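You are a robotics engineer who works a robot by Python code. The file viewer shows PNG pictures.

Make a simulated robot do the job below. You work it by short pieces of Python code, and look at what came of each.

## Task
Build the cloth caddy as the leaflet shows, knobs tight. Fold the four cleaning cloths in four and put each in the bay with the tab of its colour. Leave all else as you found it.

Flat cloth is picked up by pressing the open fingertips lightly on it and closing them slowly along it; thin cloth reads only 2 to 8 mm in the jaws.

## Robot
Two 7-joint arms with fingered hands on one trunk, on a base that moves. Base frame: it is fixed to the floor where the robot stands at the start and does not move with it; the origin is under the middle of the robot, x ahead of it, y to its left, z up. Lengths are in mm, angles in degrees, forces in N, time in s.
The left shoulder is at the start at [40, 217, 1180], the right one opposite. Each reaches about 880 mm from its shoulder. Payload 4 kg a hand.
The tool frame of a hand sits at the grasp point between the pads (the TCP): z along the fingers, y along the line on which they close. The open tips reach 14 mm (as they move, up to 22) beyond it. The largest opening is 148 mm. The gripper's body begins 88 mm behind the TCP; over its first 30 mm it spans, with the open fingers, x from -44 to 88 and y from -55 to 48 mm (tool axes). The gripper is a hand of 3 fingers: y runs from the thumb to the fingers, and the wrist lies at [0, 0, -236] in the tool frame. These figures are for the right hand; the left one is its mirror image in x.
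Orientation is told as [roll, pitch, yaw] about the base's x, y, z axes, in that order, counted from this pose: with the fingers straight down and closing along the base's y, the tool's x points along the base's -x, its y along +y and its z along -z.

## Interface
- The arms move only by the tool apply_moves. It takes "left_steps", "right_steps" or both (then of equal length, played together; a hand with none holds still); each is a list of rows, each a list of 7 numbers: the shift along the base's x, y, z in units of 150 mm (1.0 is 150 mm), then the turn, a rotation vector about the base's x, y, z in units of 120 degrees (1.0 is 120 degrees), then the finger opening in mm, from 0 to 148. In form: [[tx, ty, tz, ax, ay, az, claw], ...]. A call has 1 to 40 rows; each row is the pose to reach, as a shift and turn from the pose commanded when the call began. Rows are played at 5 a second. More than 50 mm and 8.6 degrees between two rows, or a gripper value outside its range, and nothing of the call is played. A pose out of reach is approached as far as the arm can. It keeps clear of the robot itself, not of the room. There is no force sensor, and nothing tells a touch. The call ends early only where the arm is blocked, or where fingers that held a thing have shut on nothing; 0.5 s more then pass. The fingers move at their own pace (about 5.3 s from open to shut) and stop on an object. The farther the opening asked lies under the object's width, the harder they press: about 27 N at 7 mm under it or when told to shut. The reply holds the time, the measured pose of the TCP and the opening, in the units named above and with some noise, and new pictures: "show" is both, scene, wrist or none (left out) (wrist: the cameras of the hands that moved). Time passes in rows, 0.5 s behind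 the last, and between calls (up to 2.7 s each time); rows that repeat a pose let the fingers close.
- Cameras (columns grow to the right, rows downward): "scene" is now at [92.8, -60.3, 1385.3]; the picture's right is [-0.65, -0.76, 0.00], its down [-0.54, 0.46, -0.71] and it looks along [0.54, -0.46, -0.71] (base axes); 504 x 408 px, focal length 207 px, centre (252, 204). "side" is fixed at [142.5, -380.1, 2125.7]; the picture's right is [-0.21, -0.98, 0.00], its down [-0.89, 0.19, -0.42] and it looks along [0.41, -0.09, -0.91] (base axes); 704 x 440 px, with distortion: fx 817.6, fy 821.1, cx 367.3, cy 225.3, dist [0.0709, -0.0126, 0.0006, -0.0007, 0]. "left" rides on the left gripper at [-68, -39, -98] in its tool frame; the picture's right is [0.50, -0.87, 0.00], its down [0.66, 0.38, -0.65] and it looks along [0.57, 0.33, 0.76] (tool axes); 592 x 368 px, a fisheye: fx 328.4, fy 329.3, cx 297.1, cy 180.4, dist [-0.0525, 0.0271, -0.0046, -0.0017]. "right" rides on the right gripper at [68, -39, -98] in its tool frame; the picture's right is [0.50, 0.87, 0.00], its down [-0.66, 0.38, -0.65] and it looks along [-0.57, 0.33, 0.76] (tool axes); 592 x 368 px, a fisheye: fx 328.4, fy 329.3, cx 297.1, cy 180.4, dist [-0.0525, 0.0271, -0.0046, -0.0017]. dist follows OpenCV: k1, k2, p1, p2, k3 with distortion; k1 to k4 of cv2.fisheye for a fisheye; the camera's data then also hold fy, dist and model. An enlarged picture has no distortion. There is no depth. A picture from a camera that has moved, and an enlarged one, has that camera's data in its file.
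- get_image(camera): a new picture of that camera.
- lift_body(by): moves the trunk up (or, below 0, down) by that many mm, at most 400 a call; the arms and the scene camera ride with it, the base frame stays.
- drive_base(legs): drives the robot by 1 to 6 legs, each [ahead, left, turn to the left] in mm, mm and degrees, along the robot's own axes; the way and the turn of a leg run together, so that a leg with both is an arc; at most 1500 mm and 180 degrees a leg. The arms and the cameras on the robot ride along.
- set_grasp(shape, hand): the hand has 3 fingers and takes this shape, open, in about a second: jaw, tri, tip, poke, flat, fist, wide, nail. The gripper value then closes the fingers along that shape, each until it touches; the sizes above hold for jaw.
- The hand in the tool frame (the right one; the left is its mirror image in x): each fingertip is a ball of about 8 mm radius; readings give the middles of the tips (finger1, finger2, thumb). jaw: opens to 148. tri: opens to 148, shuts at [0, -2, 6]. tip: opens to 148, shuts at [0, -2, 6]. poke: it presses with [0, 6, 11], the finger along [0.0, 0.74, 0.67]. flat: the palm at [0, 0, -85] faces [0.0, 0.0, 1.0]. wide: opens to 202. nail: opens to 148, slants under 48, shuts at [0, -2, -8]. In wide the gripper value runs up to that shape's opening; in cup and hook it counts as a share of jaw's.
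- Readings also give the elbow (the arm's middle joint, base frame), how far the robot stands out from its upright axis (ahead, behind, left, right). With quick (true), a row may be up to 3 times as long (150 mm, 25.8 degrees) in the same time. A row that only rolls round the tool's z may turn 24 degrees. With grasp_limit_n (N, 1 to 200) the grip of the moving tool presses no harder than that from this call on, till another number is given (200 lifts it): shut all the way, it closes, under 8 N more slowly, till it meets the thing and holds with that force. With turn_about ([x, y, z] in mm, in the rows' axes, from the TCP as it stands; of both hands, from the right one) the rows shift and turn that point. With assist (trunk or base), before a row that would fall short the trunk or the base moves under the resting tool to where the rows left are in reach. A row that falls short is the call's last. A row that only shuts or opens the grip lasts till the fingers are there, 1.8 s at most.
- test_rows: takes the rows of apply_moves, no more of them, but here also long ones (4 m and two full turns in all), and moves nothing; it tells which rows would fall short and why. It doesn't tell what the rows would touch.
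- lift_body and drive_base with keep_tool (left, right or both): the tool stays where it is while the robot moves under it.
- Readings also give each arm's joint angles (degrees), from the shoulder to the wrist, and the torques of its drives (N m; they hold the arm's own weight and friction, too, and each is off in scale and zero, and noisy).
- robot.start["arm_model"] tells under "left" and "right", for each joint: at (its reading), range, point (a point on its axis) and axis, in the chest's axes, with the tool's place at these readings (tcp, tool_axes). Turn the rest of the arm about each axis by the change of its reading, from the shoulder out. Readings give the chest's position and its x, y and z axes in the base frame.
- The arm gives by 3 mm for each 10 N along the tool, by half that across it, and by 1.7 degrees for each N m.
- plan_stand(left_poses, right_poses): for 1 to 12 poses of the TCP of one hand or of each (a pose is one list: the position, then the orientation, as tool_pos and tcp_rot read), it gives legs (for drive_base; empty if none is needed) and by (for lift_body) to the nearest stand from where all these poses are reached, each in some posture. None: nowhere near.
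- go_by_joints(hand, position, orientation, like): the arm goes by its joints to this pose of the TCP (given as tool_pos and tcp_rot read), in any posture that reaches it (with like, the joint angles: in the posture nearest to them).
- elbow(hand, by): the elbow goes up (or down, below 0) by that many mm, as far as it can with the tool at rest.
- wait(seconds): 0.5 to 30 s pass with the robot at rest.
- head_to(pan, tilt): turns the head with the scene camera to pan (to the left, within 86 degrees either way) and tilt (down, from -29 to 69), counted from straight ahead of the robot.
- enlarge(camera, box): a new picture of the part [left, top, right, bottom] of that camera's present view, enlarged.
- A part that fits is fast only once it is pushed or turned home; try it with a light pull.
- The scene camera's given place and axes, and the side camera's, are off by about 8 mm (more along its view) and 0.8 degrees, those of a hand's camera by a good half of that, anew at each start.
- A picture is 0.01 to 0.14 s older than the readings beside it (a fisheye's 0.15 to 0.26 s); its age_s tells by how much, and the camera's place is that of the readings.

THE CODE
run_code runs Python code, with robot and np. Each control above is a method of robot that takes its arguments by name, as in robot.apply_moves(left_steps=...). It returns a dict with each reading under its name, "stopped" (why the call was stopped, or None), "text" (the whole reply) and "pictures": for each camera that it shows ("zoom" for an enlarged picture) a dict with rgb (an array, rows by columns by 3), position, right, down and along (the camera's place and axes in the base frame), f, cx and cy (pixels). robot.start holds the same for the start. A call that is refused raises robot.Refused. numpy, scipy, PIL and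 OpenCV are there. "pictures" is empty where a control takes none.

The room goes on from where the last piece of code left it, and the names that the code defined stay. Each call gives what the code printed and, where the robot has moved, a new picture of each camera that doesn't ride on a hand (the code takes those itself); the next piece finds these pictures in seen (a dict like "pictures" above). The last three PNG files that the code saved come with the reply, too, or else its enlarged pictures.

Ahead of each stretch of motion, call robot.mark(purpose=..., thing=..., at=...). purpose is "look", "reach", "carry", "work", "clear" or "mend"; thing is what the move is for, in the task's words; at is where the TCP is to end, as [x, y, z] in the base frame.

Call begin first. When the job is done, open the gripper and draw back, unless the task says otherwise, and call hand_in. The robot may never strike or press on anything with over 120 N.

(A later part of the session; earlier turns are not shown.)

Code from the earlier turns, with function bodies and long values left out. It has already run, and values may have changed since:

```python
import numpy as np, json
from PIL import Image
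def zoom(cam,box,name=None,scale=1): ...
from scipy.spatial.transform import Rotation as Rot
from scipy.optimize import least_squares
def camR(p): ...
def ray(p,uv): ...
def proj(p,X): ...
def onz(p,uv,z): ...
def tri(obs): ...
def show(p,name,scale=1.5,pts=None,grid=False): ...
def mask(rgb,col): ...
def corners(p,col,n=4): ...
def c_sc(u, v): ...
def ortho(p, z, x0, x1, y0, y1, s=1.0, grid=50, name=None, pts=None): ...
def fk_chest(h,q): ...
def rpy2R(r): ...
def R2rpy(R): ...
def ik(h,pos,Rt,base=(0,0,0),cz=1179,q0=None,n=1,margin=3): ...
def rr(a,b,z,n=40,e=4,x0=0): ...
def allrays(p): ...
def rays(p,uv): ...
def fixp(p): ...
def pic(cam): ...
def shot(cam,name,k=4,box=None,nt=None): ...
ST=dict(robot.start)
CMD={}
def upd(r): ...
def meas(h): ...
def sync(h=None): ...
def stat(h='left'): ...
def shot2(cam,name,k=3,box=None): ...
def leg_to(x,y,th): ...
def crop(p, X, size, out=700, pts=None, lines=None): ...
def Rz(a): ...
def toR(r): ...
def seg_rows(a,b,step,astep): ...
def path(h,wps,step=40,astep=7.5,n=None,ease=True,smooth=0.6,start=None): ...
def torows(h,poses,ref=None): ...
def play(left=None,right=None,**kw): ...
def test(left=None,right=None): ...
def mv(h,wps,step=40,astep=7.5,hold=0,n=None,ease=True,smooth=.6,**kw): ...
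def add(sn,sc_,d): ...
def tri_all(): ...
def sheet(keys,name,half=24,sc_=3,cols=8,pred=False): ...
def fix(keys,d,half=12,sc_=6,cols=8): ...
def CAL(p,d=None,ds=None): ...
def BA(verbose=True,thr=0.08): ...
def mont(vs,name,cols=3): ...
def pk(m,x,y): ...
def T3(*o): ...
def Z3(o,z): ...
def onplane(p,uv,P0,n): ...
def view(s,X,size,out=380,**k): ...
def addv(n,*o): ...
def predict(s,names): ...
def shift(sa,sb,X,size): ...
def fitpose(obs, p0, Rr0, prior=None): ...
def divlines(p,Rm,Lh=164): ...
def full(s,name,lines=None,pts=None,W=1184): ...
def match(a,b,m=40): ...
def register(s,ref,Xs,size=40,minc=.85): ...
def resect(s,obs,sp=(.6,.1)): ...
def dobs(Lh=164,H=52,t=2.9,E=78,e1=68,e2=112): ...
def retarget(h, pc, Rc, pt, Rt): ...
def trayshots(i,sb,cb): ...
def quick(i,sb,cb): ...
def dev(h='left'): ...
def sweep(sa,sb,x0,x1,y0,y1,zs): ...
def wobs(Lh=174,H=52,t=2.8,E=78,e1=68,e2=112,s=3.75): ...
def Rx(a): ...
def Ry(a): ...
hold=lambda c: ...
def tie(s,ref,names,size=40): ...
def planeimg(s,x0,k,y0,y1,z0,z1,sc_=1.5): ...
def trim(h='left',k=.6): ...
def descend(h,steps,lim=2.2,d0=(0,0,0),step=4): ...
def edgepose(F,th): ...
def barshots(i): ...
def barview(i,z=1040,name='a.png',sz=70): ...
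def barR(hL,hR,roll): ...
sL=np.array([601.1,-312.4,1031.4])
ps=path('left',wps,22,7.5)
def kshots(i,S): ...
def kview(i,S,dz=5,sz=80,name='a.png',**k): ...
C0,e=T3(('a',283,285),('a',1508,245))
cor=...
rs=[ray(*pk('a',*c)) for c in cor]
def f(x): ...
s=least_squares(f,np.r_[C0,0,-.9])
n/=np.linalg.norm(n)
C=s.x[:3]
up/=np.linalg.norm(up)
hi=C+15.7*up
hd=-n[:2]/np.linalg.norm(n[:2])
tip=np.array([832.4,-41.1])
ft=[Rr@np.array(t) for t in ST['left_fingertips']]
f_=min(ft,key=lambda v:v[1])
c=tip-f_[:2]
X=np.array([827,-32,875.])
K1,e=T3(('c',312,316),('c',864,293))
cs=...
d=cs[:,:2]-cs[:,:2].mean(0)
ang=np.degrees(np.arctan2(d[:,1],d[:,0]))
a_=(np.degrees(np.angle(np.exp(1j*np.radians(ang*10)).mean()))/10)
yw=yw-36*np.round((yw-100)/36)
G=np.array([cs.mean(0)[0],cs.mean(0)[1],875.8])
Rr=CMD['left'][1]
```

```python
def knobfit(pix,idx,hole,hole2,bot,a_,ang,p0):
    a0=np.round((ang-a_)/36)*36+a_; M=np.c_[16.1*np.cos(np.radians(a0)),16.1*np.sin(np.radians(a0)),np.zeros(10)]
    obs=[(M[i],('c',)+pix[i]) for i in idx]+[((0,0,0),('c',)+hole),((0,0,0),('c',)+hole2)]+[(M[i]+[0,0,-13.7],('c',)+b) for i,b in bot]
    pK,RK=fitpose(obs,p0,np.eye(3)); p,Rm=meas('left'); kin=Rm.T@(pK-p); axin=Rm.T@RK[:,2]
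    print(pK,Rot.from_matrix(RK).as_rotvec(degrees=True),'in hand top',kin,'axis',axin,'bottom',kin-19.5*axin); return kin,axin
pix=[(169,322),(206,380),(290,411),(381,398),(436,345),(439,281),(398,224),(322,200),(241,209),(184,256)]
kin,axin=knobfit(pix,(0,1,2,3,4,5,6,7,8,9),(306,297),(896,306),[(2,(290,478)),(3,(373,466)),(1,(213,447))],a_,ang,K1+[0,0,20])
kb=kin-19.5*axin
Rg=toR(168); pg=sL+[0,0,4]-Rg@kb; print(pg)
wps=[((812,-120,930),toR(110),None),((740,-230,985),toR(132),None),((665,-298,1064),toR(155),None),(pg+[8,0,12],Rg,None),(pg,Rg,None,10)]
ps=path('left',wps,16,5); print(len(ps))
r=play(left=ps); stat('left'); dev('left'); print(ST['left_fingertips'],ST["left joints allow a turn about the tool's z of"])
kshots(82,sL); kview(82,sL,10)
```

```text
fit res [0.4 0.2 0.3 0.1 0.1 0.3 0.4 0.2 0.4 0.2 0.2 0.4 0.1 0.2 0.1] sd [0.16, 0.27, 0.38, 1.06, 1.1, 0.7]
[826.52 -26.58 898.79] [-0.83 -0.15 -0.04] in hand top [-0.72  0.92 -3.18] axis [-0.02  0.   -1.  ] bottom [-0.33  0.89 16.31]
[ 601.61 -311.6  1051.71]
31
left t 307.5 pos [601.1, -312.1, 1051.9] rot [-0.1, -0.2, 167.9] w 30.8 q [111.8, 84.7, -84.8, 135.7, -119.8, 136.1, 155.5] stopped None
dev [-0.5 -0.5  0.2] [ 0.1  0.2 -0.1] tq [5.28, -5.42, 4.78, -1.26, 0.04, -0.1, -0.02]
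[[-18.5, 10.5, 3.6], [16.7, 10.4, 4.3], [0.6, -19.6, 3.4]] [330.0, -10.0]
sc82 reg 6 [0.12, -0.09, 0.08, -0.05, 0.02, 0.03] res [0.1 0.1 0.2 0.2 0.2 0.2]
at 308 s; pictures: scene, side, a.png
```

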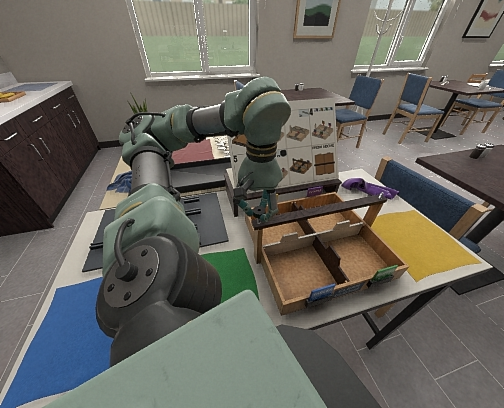

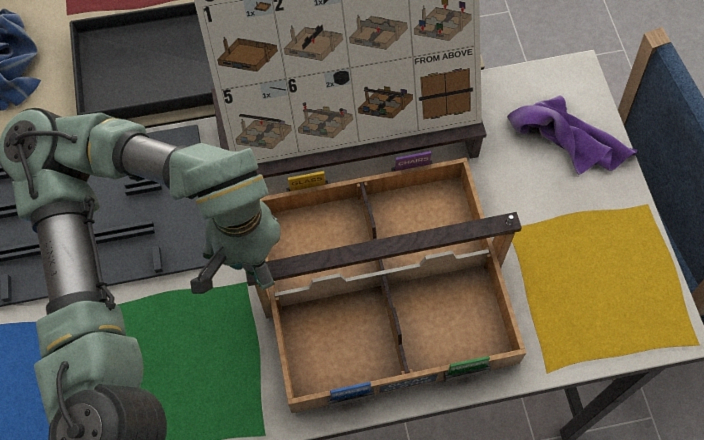

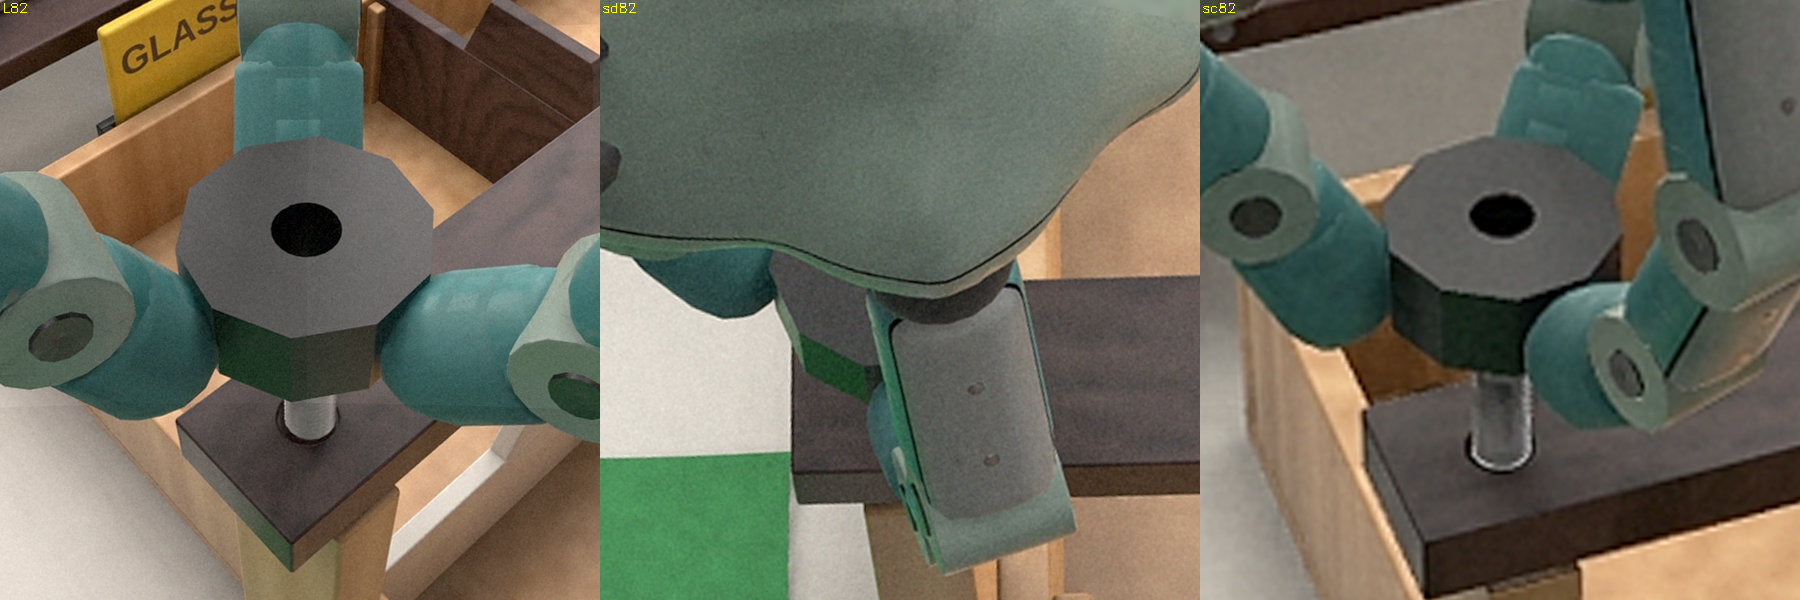

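```python
print('stud base',Z3(('a',310,417),1013),Z3(('a',1501,450),1013),T3(('a',310,417),('a',1501,450)))
print('knob top',Z3(('a',306,230),1055.1),Z3(('a',1502,215),1055.1),T3(('a',306,230),('a',1502,215)))
p,Rm=meas('left'); print('predicted',p+Rm@kin,p+Rm@kb)
pix=[(176,253),(211,310),(291,337),(378,324),(431,274),(434,211),(391,159),(321,138),(244,148),(190,190)]
a0=np.round((ang-a_)/36)*36+a_+(168-95); M=np.c_[16.1*np.cos(np.radians(a0)),16.1*np.sin(np.radians(a0)),np.zeros(10)]
obs=[(M[i],('a',)+pix[i]) for i in range(10)]+[((0,0,0),('a',306,230)),((0,0,0),('a',1502,215)),(M[2]+[0,0,-13.7],('a',293,402)),(M[3]+[0,0,-13.7],('a',371,387)),(M[1]+[0,0,-13.7],('a',219,372))]
pK,RK=fitpose(obs,p+Rm@kin,np.eye(3)); print(pK,Rot.from_matrix(RK).as_rotvec(degrees=True),'bottom',pK-19.5*RK[:,2])
L=[np.array([pK+RK@(m+[0,0,z]) for m in np.r_[M,M[:1]]]) for z in (0,-13.7)]+[np.array([sL+[4*np.cos(t),4*np.sin(t),z] for t in np.linspace(0,6.3,20)]) for z in (0,-18.4)]
kview(82,sL,10,name='b.png',lines=L)
```

```text
stud base [ 598.81 -312.54 1013.  ] [ 600.93 -312.56 1013.  ] (array([ 597.2 , -311.14, 1016.93]), [0.1, 0.1])
knob top [ 600.86 -313.26 1055.1 ] [ 602.48 -313.23 1055.1 ] (array([ 599.35, -311.98, 1057.8 ]), [0.3, 0.3])
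predicted [ 600.22 -312.85 1055.08] [ 600.54 -312.86 1035.59]
fit res [0.4 0.1 0.2 0.1 0.2 0.2 0.  0.2 0.1 0.1 0.1 0.8 0.1 0.1 0.3] sd [0.41, 0.36, 0.69, 1.05, 1.04, 0.65]
[ 600.18 -312.69 1056.2 ] [-0.18  0.31 -0.36] bottom [ 600.07 -312.75 1036.7 ]
at 308 s; pictures: b.png
```

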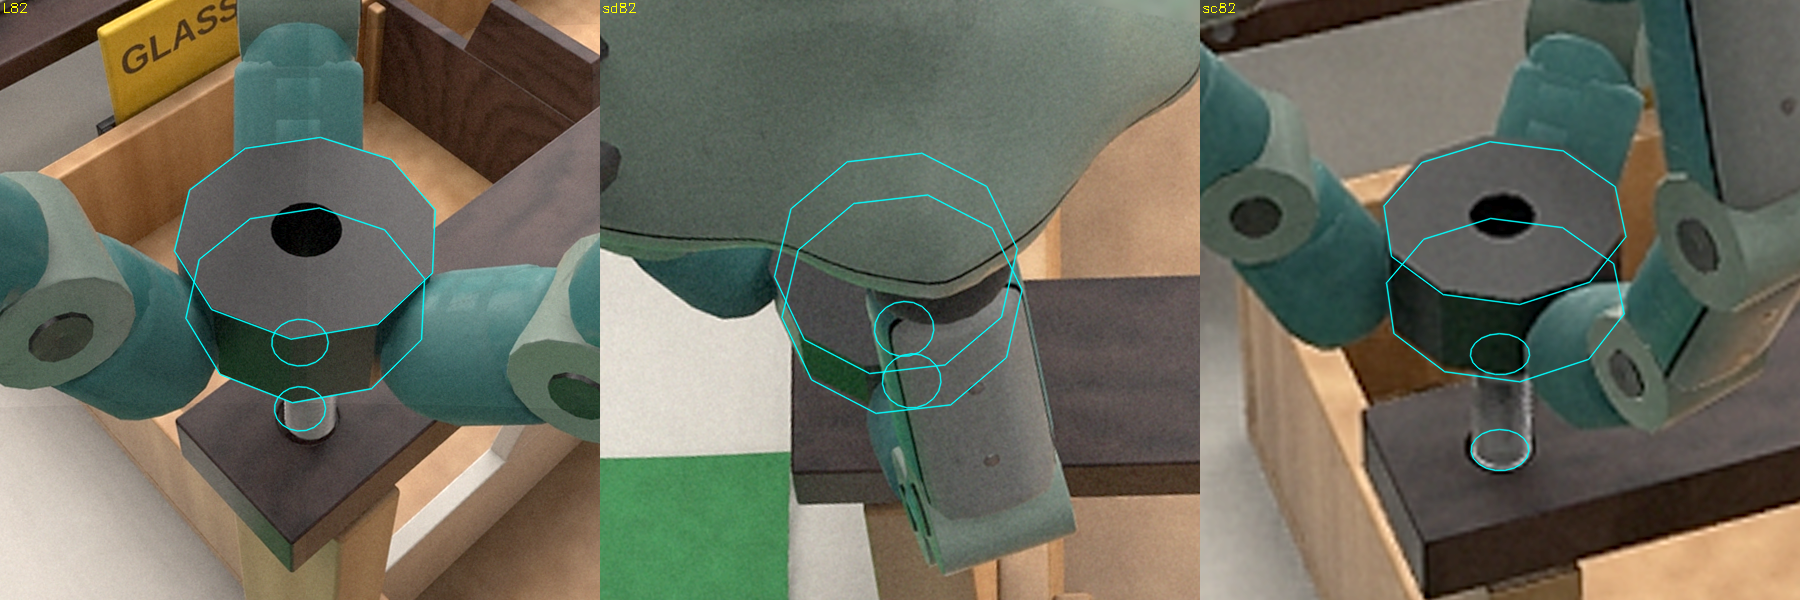

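```python
robot.mark(purpose='work',thing='first knob (screw it on the left stud)',at=[601.1,-311.7,1035])
ok=descend('left',[7,10,13],lim=1.0,d0=(-0.5,0,0),step=2.5); print(ST['left_fingertips'])
kshots(83,sL); kview(83,sL,5)
```

```text
left t 308.8 pos [600.6, -311.7, 1045.4] rot [0.0, -0.2, 167.8] w 30.8 q [110.7, 85.1, -85.1, 136.3, -119.6, 134.4, 156.6] stopped None
dev [-0.5 -0.1  0.7] [ 0.   0.2 -0.2] tq [4.47, -3.92, 4.5, -0.91, 0.2, 0.06, -0.05]
left t 309.9 pos [600.9, -311.6, 1041.9] rot [0.0, -0.2, 167.8] w 31.0 q [110.2, 85.4, -85.3, 136.6, -119.7, 133.6, 156.9] stopped None
dev [-0.2 -0.   0.2] [ 0.   0.2 -0.2] tq [5.23, -3.08, 4.62, -0.85, 0.28, 0.15, -0.03]
left t 310.9 pos [601.0, -311.5, 1038.8] rot [-0.1, -0.2, 167.8] w 30.8 q [109.7, 85.6, -85.4, 136.8, -119.7, 132.9, 157.3] stopped None
dev [-0.1  0.1  0.1] [ 0.1  0.2 -0.2] tq [5.12, -3.08, 4.22, -1.14, 0.12, 0.09, 0.03]
[[-18.2, 11.4, 4.5], [17.5, 10.1, 4.1], [0.6, -19.6, 3.4]]
sc83 reg 6 [0.09, -0.05, 0.19, -0.06, 0.03, 0.03] res [0.1 0.1 0.2 0.1 0.2 0.1]
at 311 s; pictures: scene, side, a.png
```

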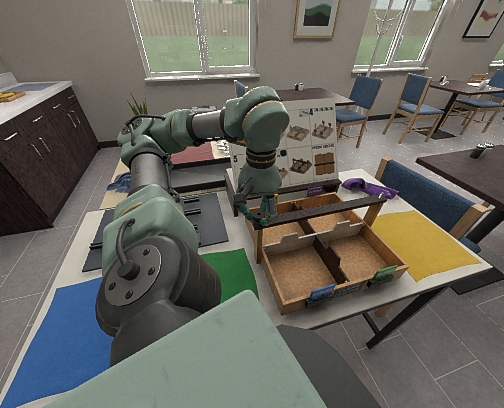

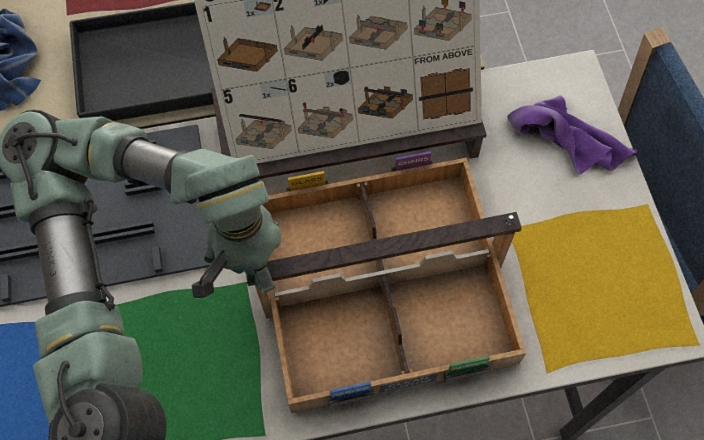

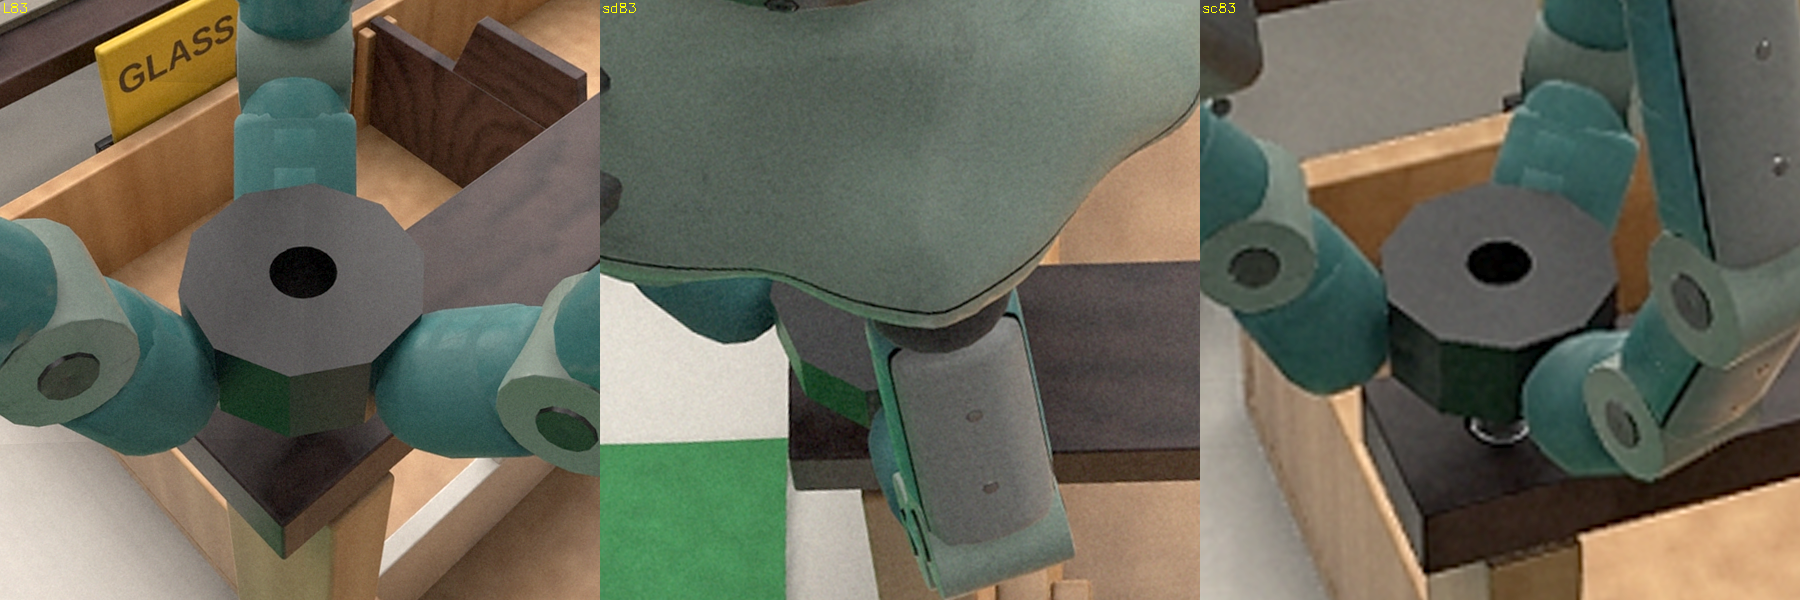

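```python
ok=descend('left',[4,7.5,11],lim=0.9,step=2.5); print(ST['left_fingertips'])
kshots(84,sL); kview(84,sL,0)
```

```text
left t 311.9 pos [600.9, -311.9, 1035.2] rot [-0.1, -0.2, 167.8] w 31.0 q [109.2, 85.7, -85.7, 137.0, -119.7, 132.0, 157.8] stopped None
dev [-0.2 -0.3  0.5] [ 0.1  0.2 -0.2] tq [5.08, -3.15, 4.74, -1.06, 0.16, 0.09, 0.07]
left t 312.6 pos [601.4, -312.0, 1031.9] rot [0.0, -0.2, 167.8] w 30.8 q [108.7, 85.9, -85.9, 137.2, -119.8, 131.2, 158.2] stopped None
dev [ 0.3 -0.4  0.7] [ 0.   0.2 -0.2] tq [5.42, -3.72, 4.69, -1.34, 0.41, 0.31, -0.1]
left t 313.5 pos [601.2, -312.0, 1031.4] rot [0.1, -0.1, 167.9] w 31.0 q [108.5, 86.0, -85.9, 137.2, -119.8, 130.9, 158.2] stopped None
dev [ 0.1 -0.4  3.7] [-0.1  0.1 -0.1] tq [3.54, -3.22, 2.53, -0.19, 0.35, 0.16, 0.09]
[[-18.2, 11.4, 4.5], [17.5, 10.1, 4.1], [0.6, -19.6, 3.4]]
sc84 reg 6 [0.17, -0.04, 0.12, -0.05, 0.02, 0.02] res [0.1 0.2 0.2 0.2 0.2 0.2]
at 314 s; pictures: scene, side, a.png
```

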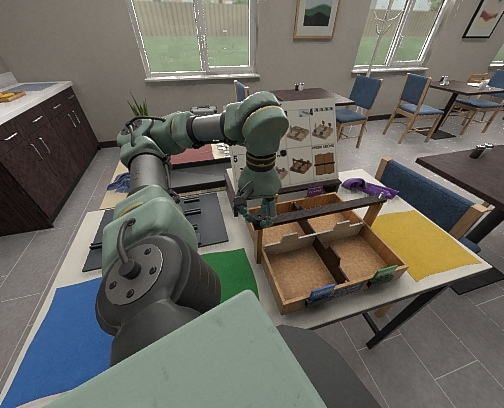

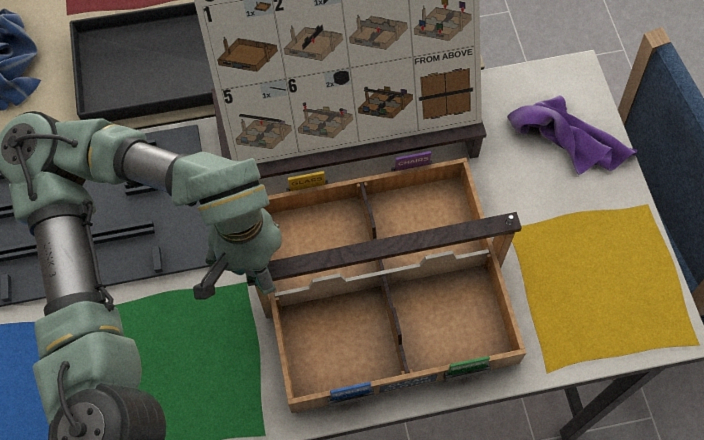

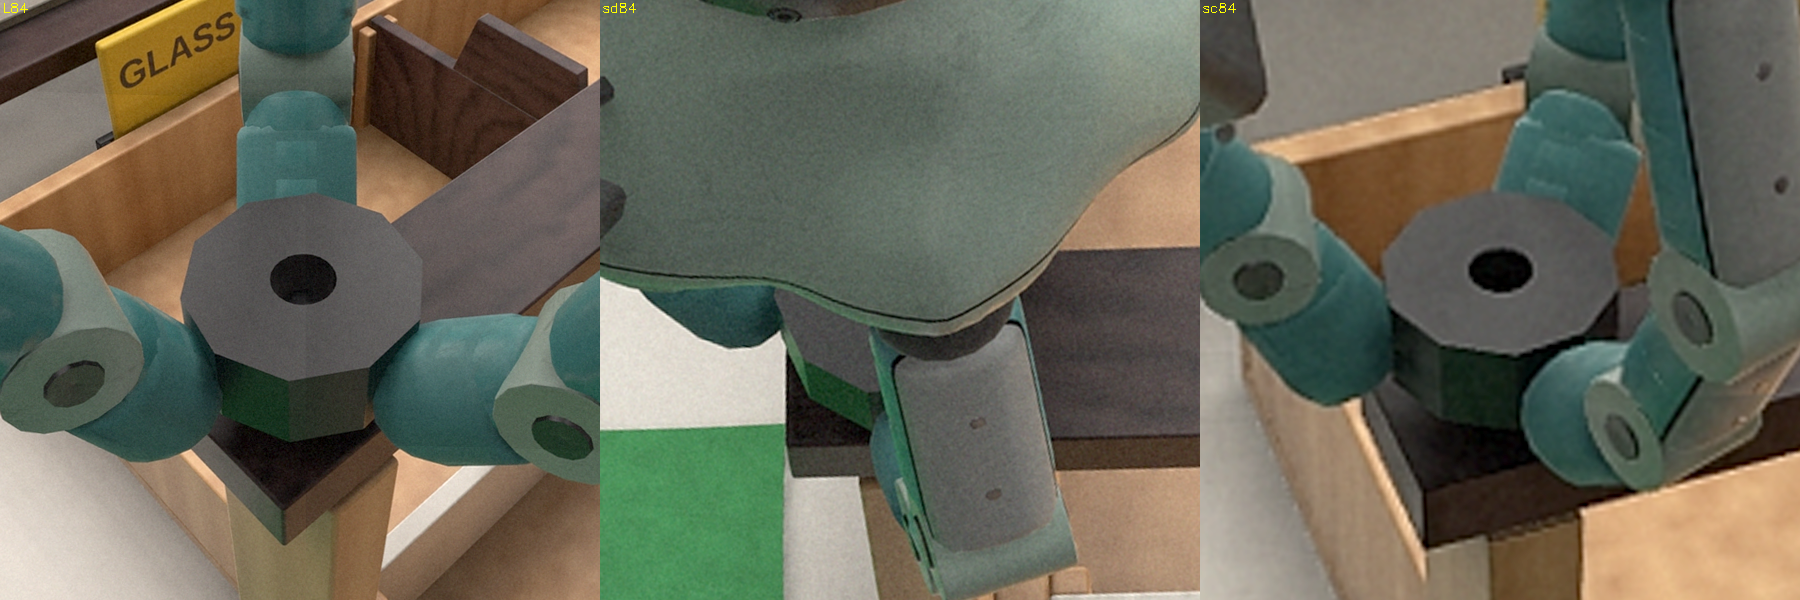

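```python
def turn(S,off,y0,y1,z0,z1,g=None,da=20):
    n=int(np.ceil(abs(y1-y0)/da))+1; t=np.linspace(0,1,n+1)[1:]
    w=np.r_[.5,np.ones(n-2),.5] if n>2 else np.ones(n); t=np.cumsum(w)/w.sum()
    out=[]
    for k in t:
        Rm=toR(y0+(y1-y0)*k); p=np.array([S[0],S[1],z0+(z1-z0)*k])-Rm@np.r_[off[:2],0]
        out.append([p,Rm,CMD['left'][2] if g is None else g])
    return out
off=np.array([-.55,.9]); p,Rm=meas('left'); S=(p+Rm@np.r_[off,0])[:2]; print(S)
YW=168
ps=turn(S,off,168,8,1029.6,1029.2)
try:
    r=play(left=ps); YW=8
except robot.Refused as e: print('refused',e)
stat('left'); dev('left'); print(ST['left_fingertips'])
kshots(85,sL); kview(85,sL,0)
```

```text
[ 600.47 -312.76]
left t 316.0 pos [600.4, -314.6, 1031.0] rot [-0.1, -0.2, 8.1] w 31.0 q [109.7, 85.5, -87.7, 137.5, -119.9, 130.2, -0.5] stopped None
dev [ 0.3 -0.9  1.8] [-0.1 -0.2  0.1] tq [4.2, -3.55, 3.83, -0.85, 0.69, 0.33, 0.03]
[[-18.2, 11.4, 4.5], [17.5, 10.1, 4.1], [-0.4, -19.7, 5.1]]
sc85 reg 6 [0.14, -0.02, 0.16, -0.06, 0.02, 0.02] res [0.1 0.1 0.2 0.3 0.2 0.2]
at 316 s; pictures: scene, side, a.png
```

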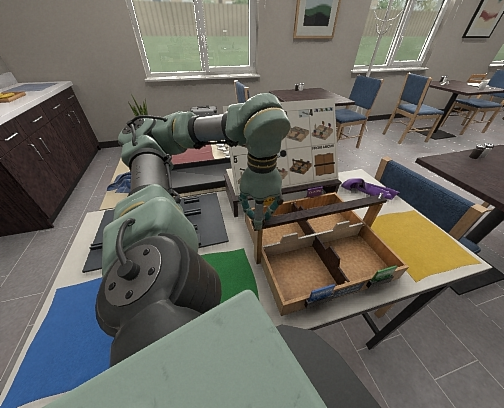

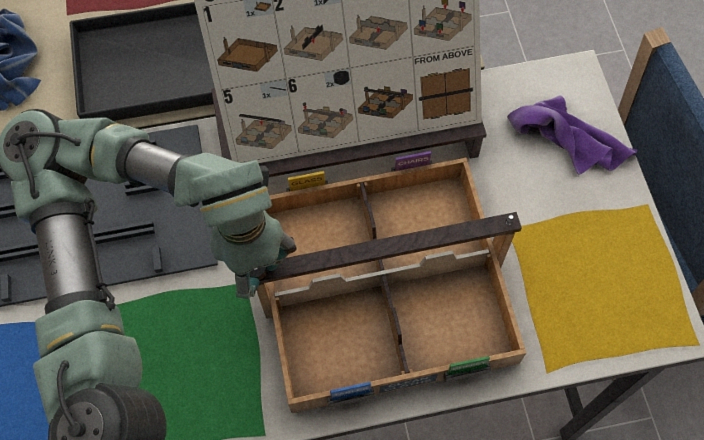

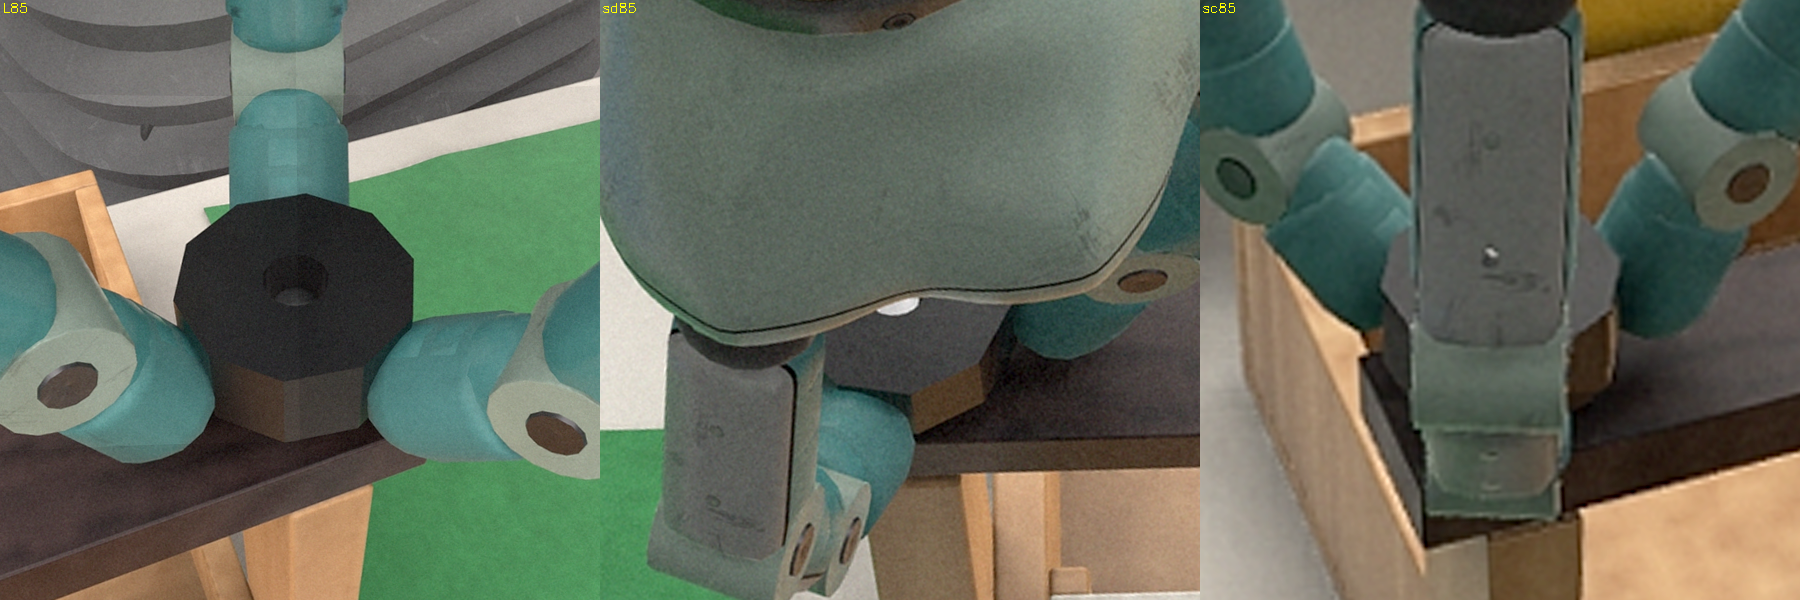

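```python
A=(toR(168)-toR(8))[:2,:2]; off=np.linalg.solve(A,np.array([600.4,-314.6])-np.array([601.2,-312.0])); S=np.array([600.4,-314.6])+toR(8)[:2,:2]@off; print(off,S)
r=play(left=turn(S,off,8,-155,1029.4,1028.8)); YW=-155
stat('left'); dev('left'); print(ST['left_fingertips'])
kshots(86,sL); kview(86,sL,0)
```

```text
[-0.36  1.33] [ 600.57 -313.23]
left t 318.6 pos [600.2, -311.4, 1030.3] rot [-0.3, -0.1, -154.7] w 30.8 q [107.5, 85.9, -85.5, 137.5, -119.7, 130.5, -163.8] stopped None
dev [-0.1  0.5  1.5] [0.2 0.2 0.3] tq [4.53, -3.3, 4.24, -0.53, 0.32, -0.07, -0.05]
[[-18.2, 11.4, 4.5], [16.8, 10.7, 3.7], [0.2, -18.9, 4.3]]
sc86 reg 6 [0.1, 0.03, 0.18, -0.05, 0.01, 0.02] res [0.1 0.1 0.2 0.3 0.2 0.2]
at 319 s; pictures: scene, side, a.png
```

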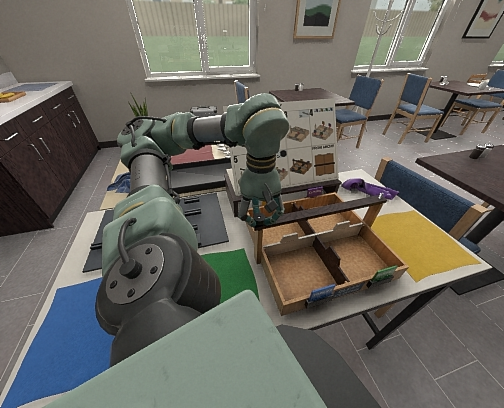

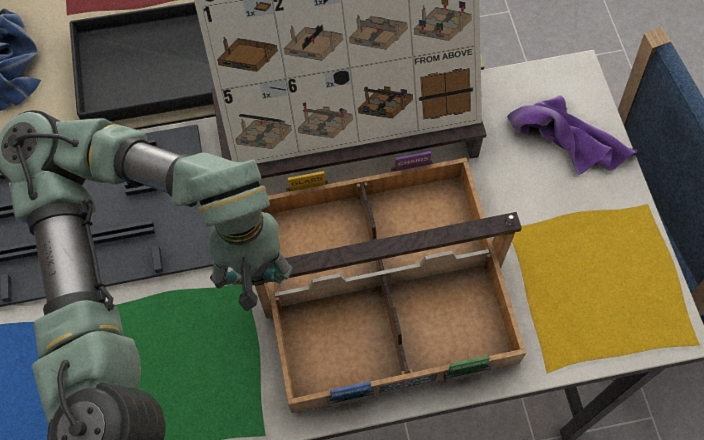

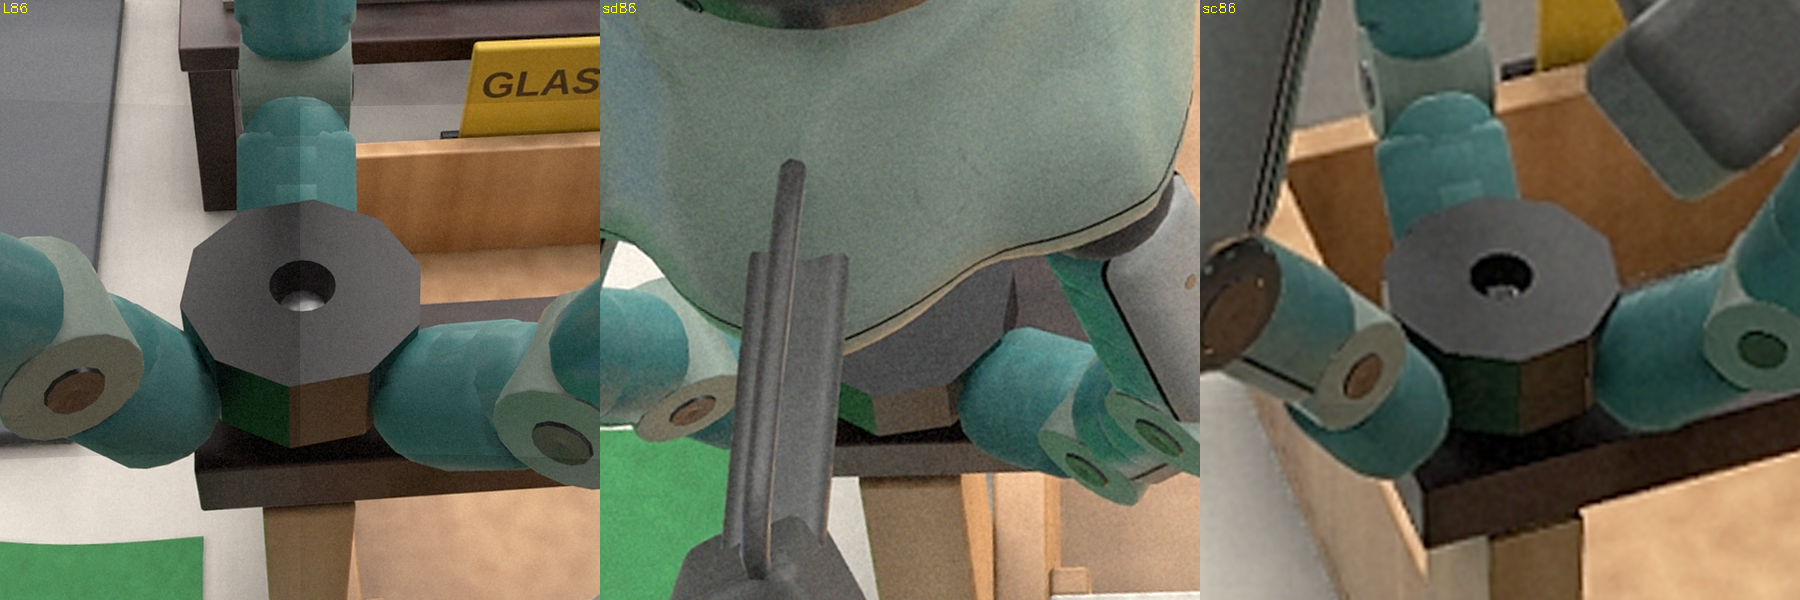

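```python
off=np.array([-.4,1.1]); S=np.array([600.6,-312.9])
def regrip(S,y0,y1,z,lim):
    P,Rr,_=CMD['left']; P=np.r_[P[:2],z]
    play(left=[[P,Rr,44.]]); print('open',ST['left_grip_width'])
    play(left=turn(S,off,y0,y1,z,z,44.,23)); P,Rr,_=CMD['left']
    play(left=[[P,Rr,33.],[P,Rr,14.]],grasp_limit_n=lim); stat('left'); print(ST['left_fingertips'])
def stroke(S,y0,y1,z0,z1,da=20):
    play(left=turn(S,off,y0,y1,z0,z1,None,da)); stat('left'); return dev('left')
regrip(S,-155,169,1030.6,20)
stroke(S,169,7,1029.8,1029.2)
if abs(ST['left_joint torques'][6])<.25: stroke(S,7,-155,1029.2,1028.6)
print(ST['left_fingertips'])
kshots(87,sL); kview(87,sL,0)
```

```text
open 38.5
left t 325.6 pos [600.7, -312.1, 1030.5] rot [0.1, -0.2, 168.8] w 30.8 q [96.1, 86.1, -73.3, 137.4, -120.9, 132.0, 158.7] stopped None
[[-17.8, 9.5, 4.8], [18.0, 9.9, 4.8], [0.8, -19.6, 4.1]]
left t 328.3 pos [601.7, -314.3, 1029.7] rot [-0.2, -0.1, 6.9] w 31.0 q [95.3, 85.7, -72.7, 137.5, -121.4, 132.0, -2.9] stopped None
dev [ 1.4 -0.3  0.5] [-0.2 -0.1 -0.1] tq [4.99, -1.55, 4.29, -0.39, 0.68, 0.32, 0.03]
left t 331.0 pos [599.5, -312.2, 1029.2] rot [0.1, 0.1, -155.3] w 30.8 q [98.3, 86.1, -76.3, 138.0, -120.8, 130.9, -164.3] stopped None
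dev [-1.  -0.5  0.6] [-0.  -0.1 -0.3] tq [5.32, -1.09, 4.27, -1.3, -0.16, 0.54, -0.05]
[[-16.8, 10.6, 4.1], [18.1, 11.2, 3.8], [0.8, -19.6, 4.1]]
sc87 reg 6 [0.16, -0.03, 0.1, -0.04, 0.01, 0.02] res [0.1 0.1 0.2 0.3 0.2 0.3]
at 331 s; pictures: scene, side, a.png
```

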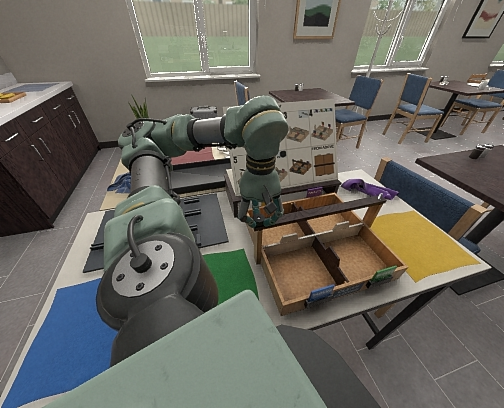

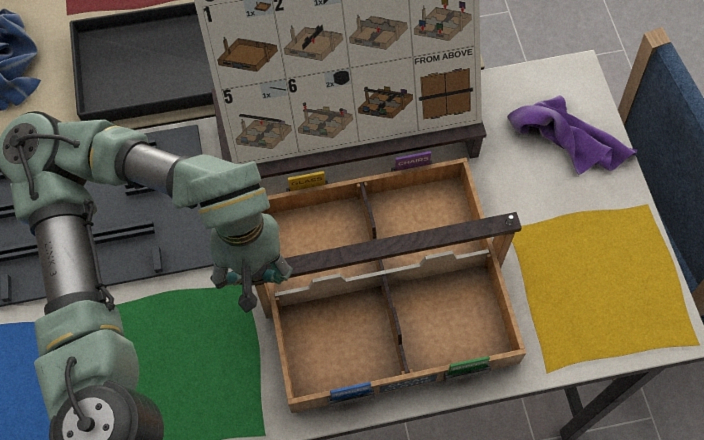

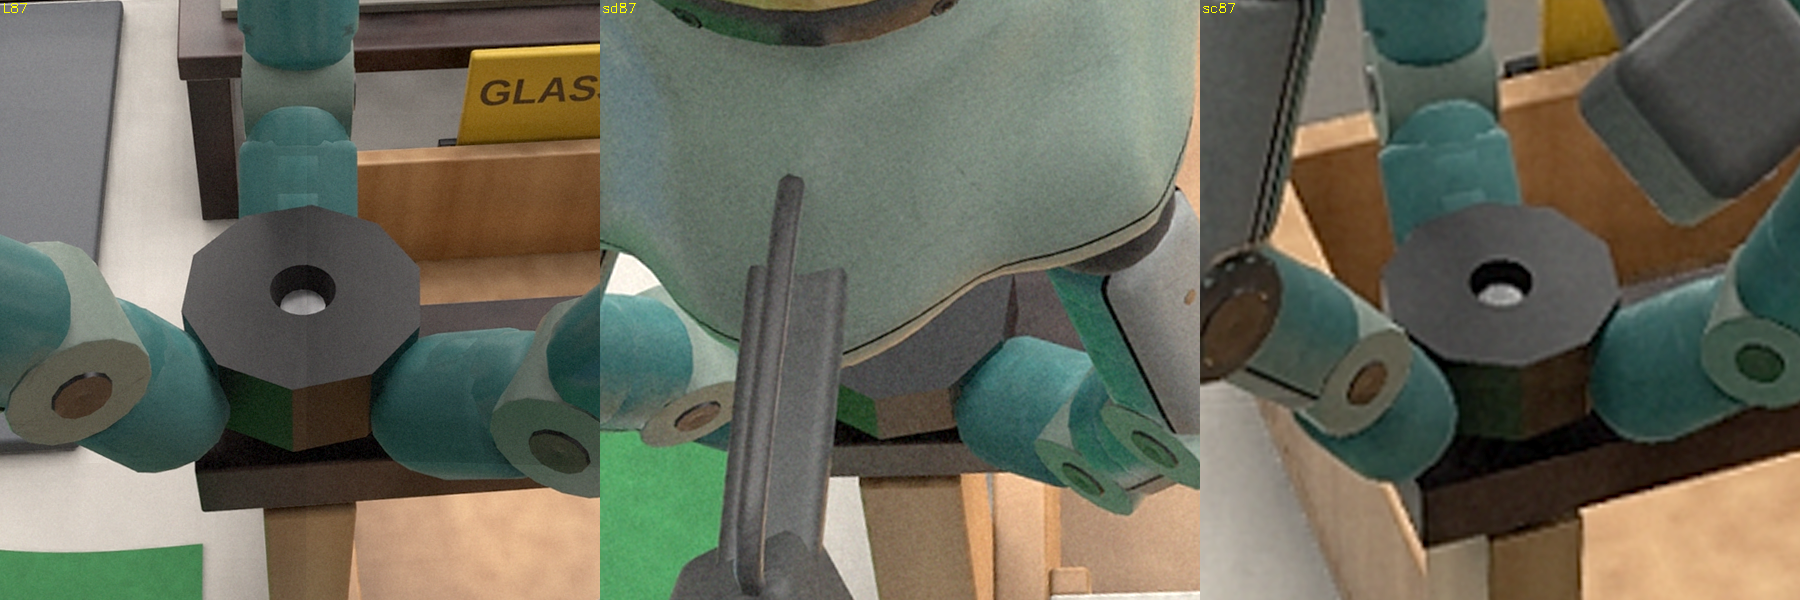

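```python
off=np.array([.2,1.2]); S=np.array([600.6,-313.0])
regrip(S,-155,169,1029.6,200)
YW=169
for y1 in (69,9,-41,-81,-121,-155):
    stroke(S,YW,y1,CMD['left'][0][2],1029.2-(169-y1)/360*1.25,da=15); YW=y1
    if abs(ST['left_joint torques'][6])>.2: break
print(YW,ST['left_fingertips'])
kshots(88,sL); kview(88,sL,0)
```

```text
open 44.0
left t 337.4 pos [601.0, -311.6, 1028.9] rot [0.1, -0.1, 169.0] w 32.5 q [75.7, 85.7, -53.1, 137.9, -123.0, 133.7, 158.1] stopped None
[[-19.4, 9.0, 4.5], [17.9, 10.3, 4.0], [0.6, -18.4, 3.5]]
left t 340.4 pos [602.6, -313.0, 1028.5] rot [-0.1, 0.0, 69.2] w 32.5 q [78.2, 85.5, -55.7, 137.8, -123.4, 133.8, 58.4] stopped None
dev [ 0.8  0.2 -0.4] [-0.  -0.1  0.2] tq [5.13, 2.52, 4.95, -0.42, 0.48, 0.46, 0.08]
left t 342.1 pos [601.7, -314.7, 1028.3] rot [0.0, -0.2, 9.3] w 32.5 q [79.6, 85.2, -57.2, 137.8, -123.4, 133.7, -1.2] stopped None
dev [ 0.7 -0.5 -0.3] [ 0.  -0.2  0.3] tq [5.91, 2.79, 5.09, -0.46, 0.69, 0.74, -0.13]
left t 343.7 pos [600.0, -314.7, 1028.1] rot [-0.1, -0.1, -40.9] w 32.5 q [80.7, 85.3, -58.4, 138.0, -122.8, 133.0, -50.7] stopped None
dev [ 0.  -0.7 -0.4] [-0.1 -0.   0.1] tq [6.37, 2.92, 4.56, -0.69, 0.67, 0.98, -0.06]
left t 345.2 pos [599.1, -313.9, 1028.0] rot [0.2, 0.1, -80.9] w 32.5 q [81.7, 85.3, -59.5, 138.2, -122.8, 133.1, -90.6] stopped None
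dev [-0.3 -0.5 -0.3] [ 0.1 -0.2  0.1] tq [5.84, 3.92, 5.04, -0.31, 0.4, 0.56, -0.06]
left t 346.8 pos [599.0, -312.6, 1027.9] rot [0.2, -0.1, -121.0] w 32.5 q [82.6, 85.7, -60.4, 138.4, -122.3, 132.4, -130.3] stopped None
dev [-0.5 -0.  -0.3] [-0.2 -0.1  0. ] tq [5.81, 3.28, 4.55, -1.04, 0.25, 0.47, -0.05]
left t 348.4 pos [599.5, -311.6, 1027.8] rot [0.0, 0.1, -155.1] w 32.8 q [83.2, 85.7, -61.1, 138.3, -122.4, 132.6, -164.6] stopped None
dev [-0.4  0.4 -0.3] [ 0.  -0.1 -0.1] tq [6.04, 2.48, 4.62, -0.53, 0.23, 0.25, -0.06]
-155 [[-18.3, 11.7, 3.8], [17.8, 11.3, 3.6], [0.6, -18.4, 3.5]]
sc88 reg 6 [0.21, -0.11, 0.0, -0.05, 0.01, 0.02] res [0.1 0.  0.2 0.1 0.2 0.2]
at 348 s; pictures: scene, side, a.png
```

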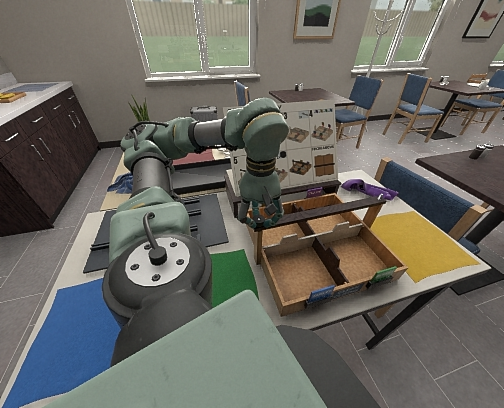

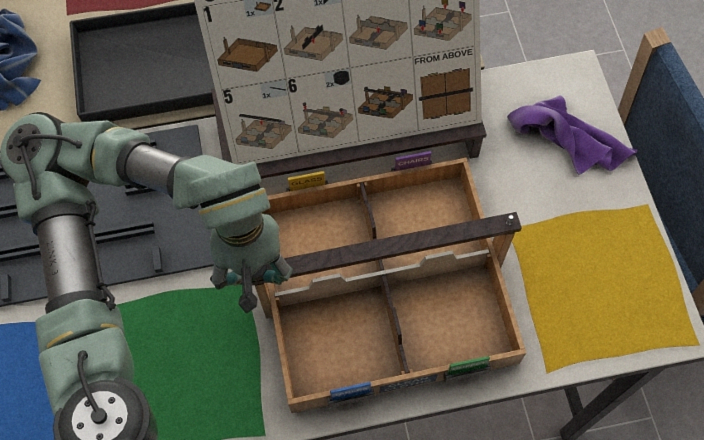

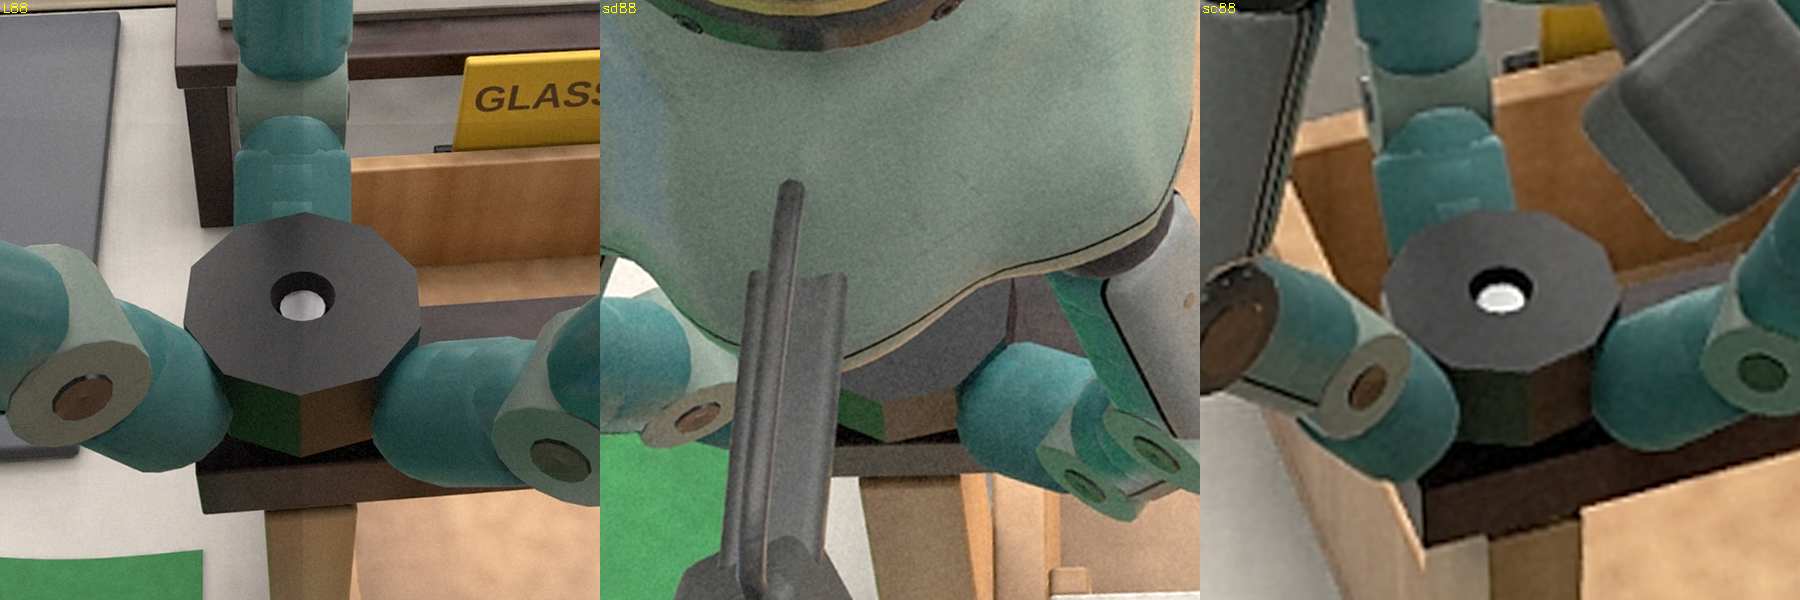

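```python
off=np.array([.4,1.5]); S=np.array([600.7,-313.1])
regrip(S,-155,169,1029.2,200)
YW=169
for y1 in (109,59,9,-41,-96,-155):
    d_=stroke(S,YW,y1,CMD['left'][0][2],1028.6-(169-y1)/360*1.25,da=15); YW=y1
    if abs(ST['left_joint torques'][6])>.2: break
print(YW,ST['left_fingertips'])
kshots(89,sL); kview(89,sL,0)
```

```text
open 42.5
left t 355.0 pos [600.5, -312.5, 1028.4] rot [0.1, -0.2, 169.0] w 33.8 q [59.7, 84.3, -36.2, 138.1, -125.9, 137.2, 156.5] stopped None
[[-17.6, 9.8, 2.8], [17.7, 10.4, 3.7], [-0.3, -19.6, 3.3]]
left t 356.7 pos [601.3, -312.3, 1028.1] rot [0.1, -0.2, 109.0] w 34.0 q [63.9, 84.6, -41.0, 137.7, -125.4, 136.4, 96.7] stopped None
dev [-0.7 -0.1 -0.3] [0.2 0.2 0. ] tq [7.05, 6.83, 5.25, -0.9, -0.38, 0.07, -0.05]
left t 358.3 pos [601.8, -313.0, 1027.8] rot [0.2, 0.1, 59.1] w 34.0 q [66.6, 85.0, -44.1, 137.7, -124.6, 135.1, 47.3] stopped None
dev [-0.4  0.5 -0.4] [0.  0.2 0.1] tq [5.95, 4.89, 4.02, -0.68, 0.07, 0.14, -0.05]
left t 359.9 pos [602.2, -313.6, 1027.6] rot [0.1, 0.1, 9.2] w 34.0 q [69.4, 84.9, -47.1, 137.6, -124.6, 134.9, -2.3] stopped None
dev [ 0.9  0.9 -0.4] [0.1 0.1 0.2] tq [6.63, 2.69, 4.77, -0.56, -0.12, -0.33, -0.22]
9 [[-17.7, 10.6, 2.9], [19.0, 9.5, 4.0], [-0.3, -19.6, 3.3]]
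sc89 reg 6 [0.13, -0.13, -0.01, -0.05, 0.01, 0.02] res [0.1 0.  0.1 0.  0.1 0.2]
at 360 s; pictures: scene, side, a.png
```

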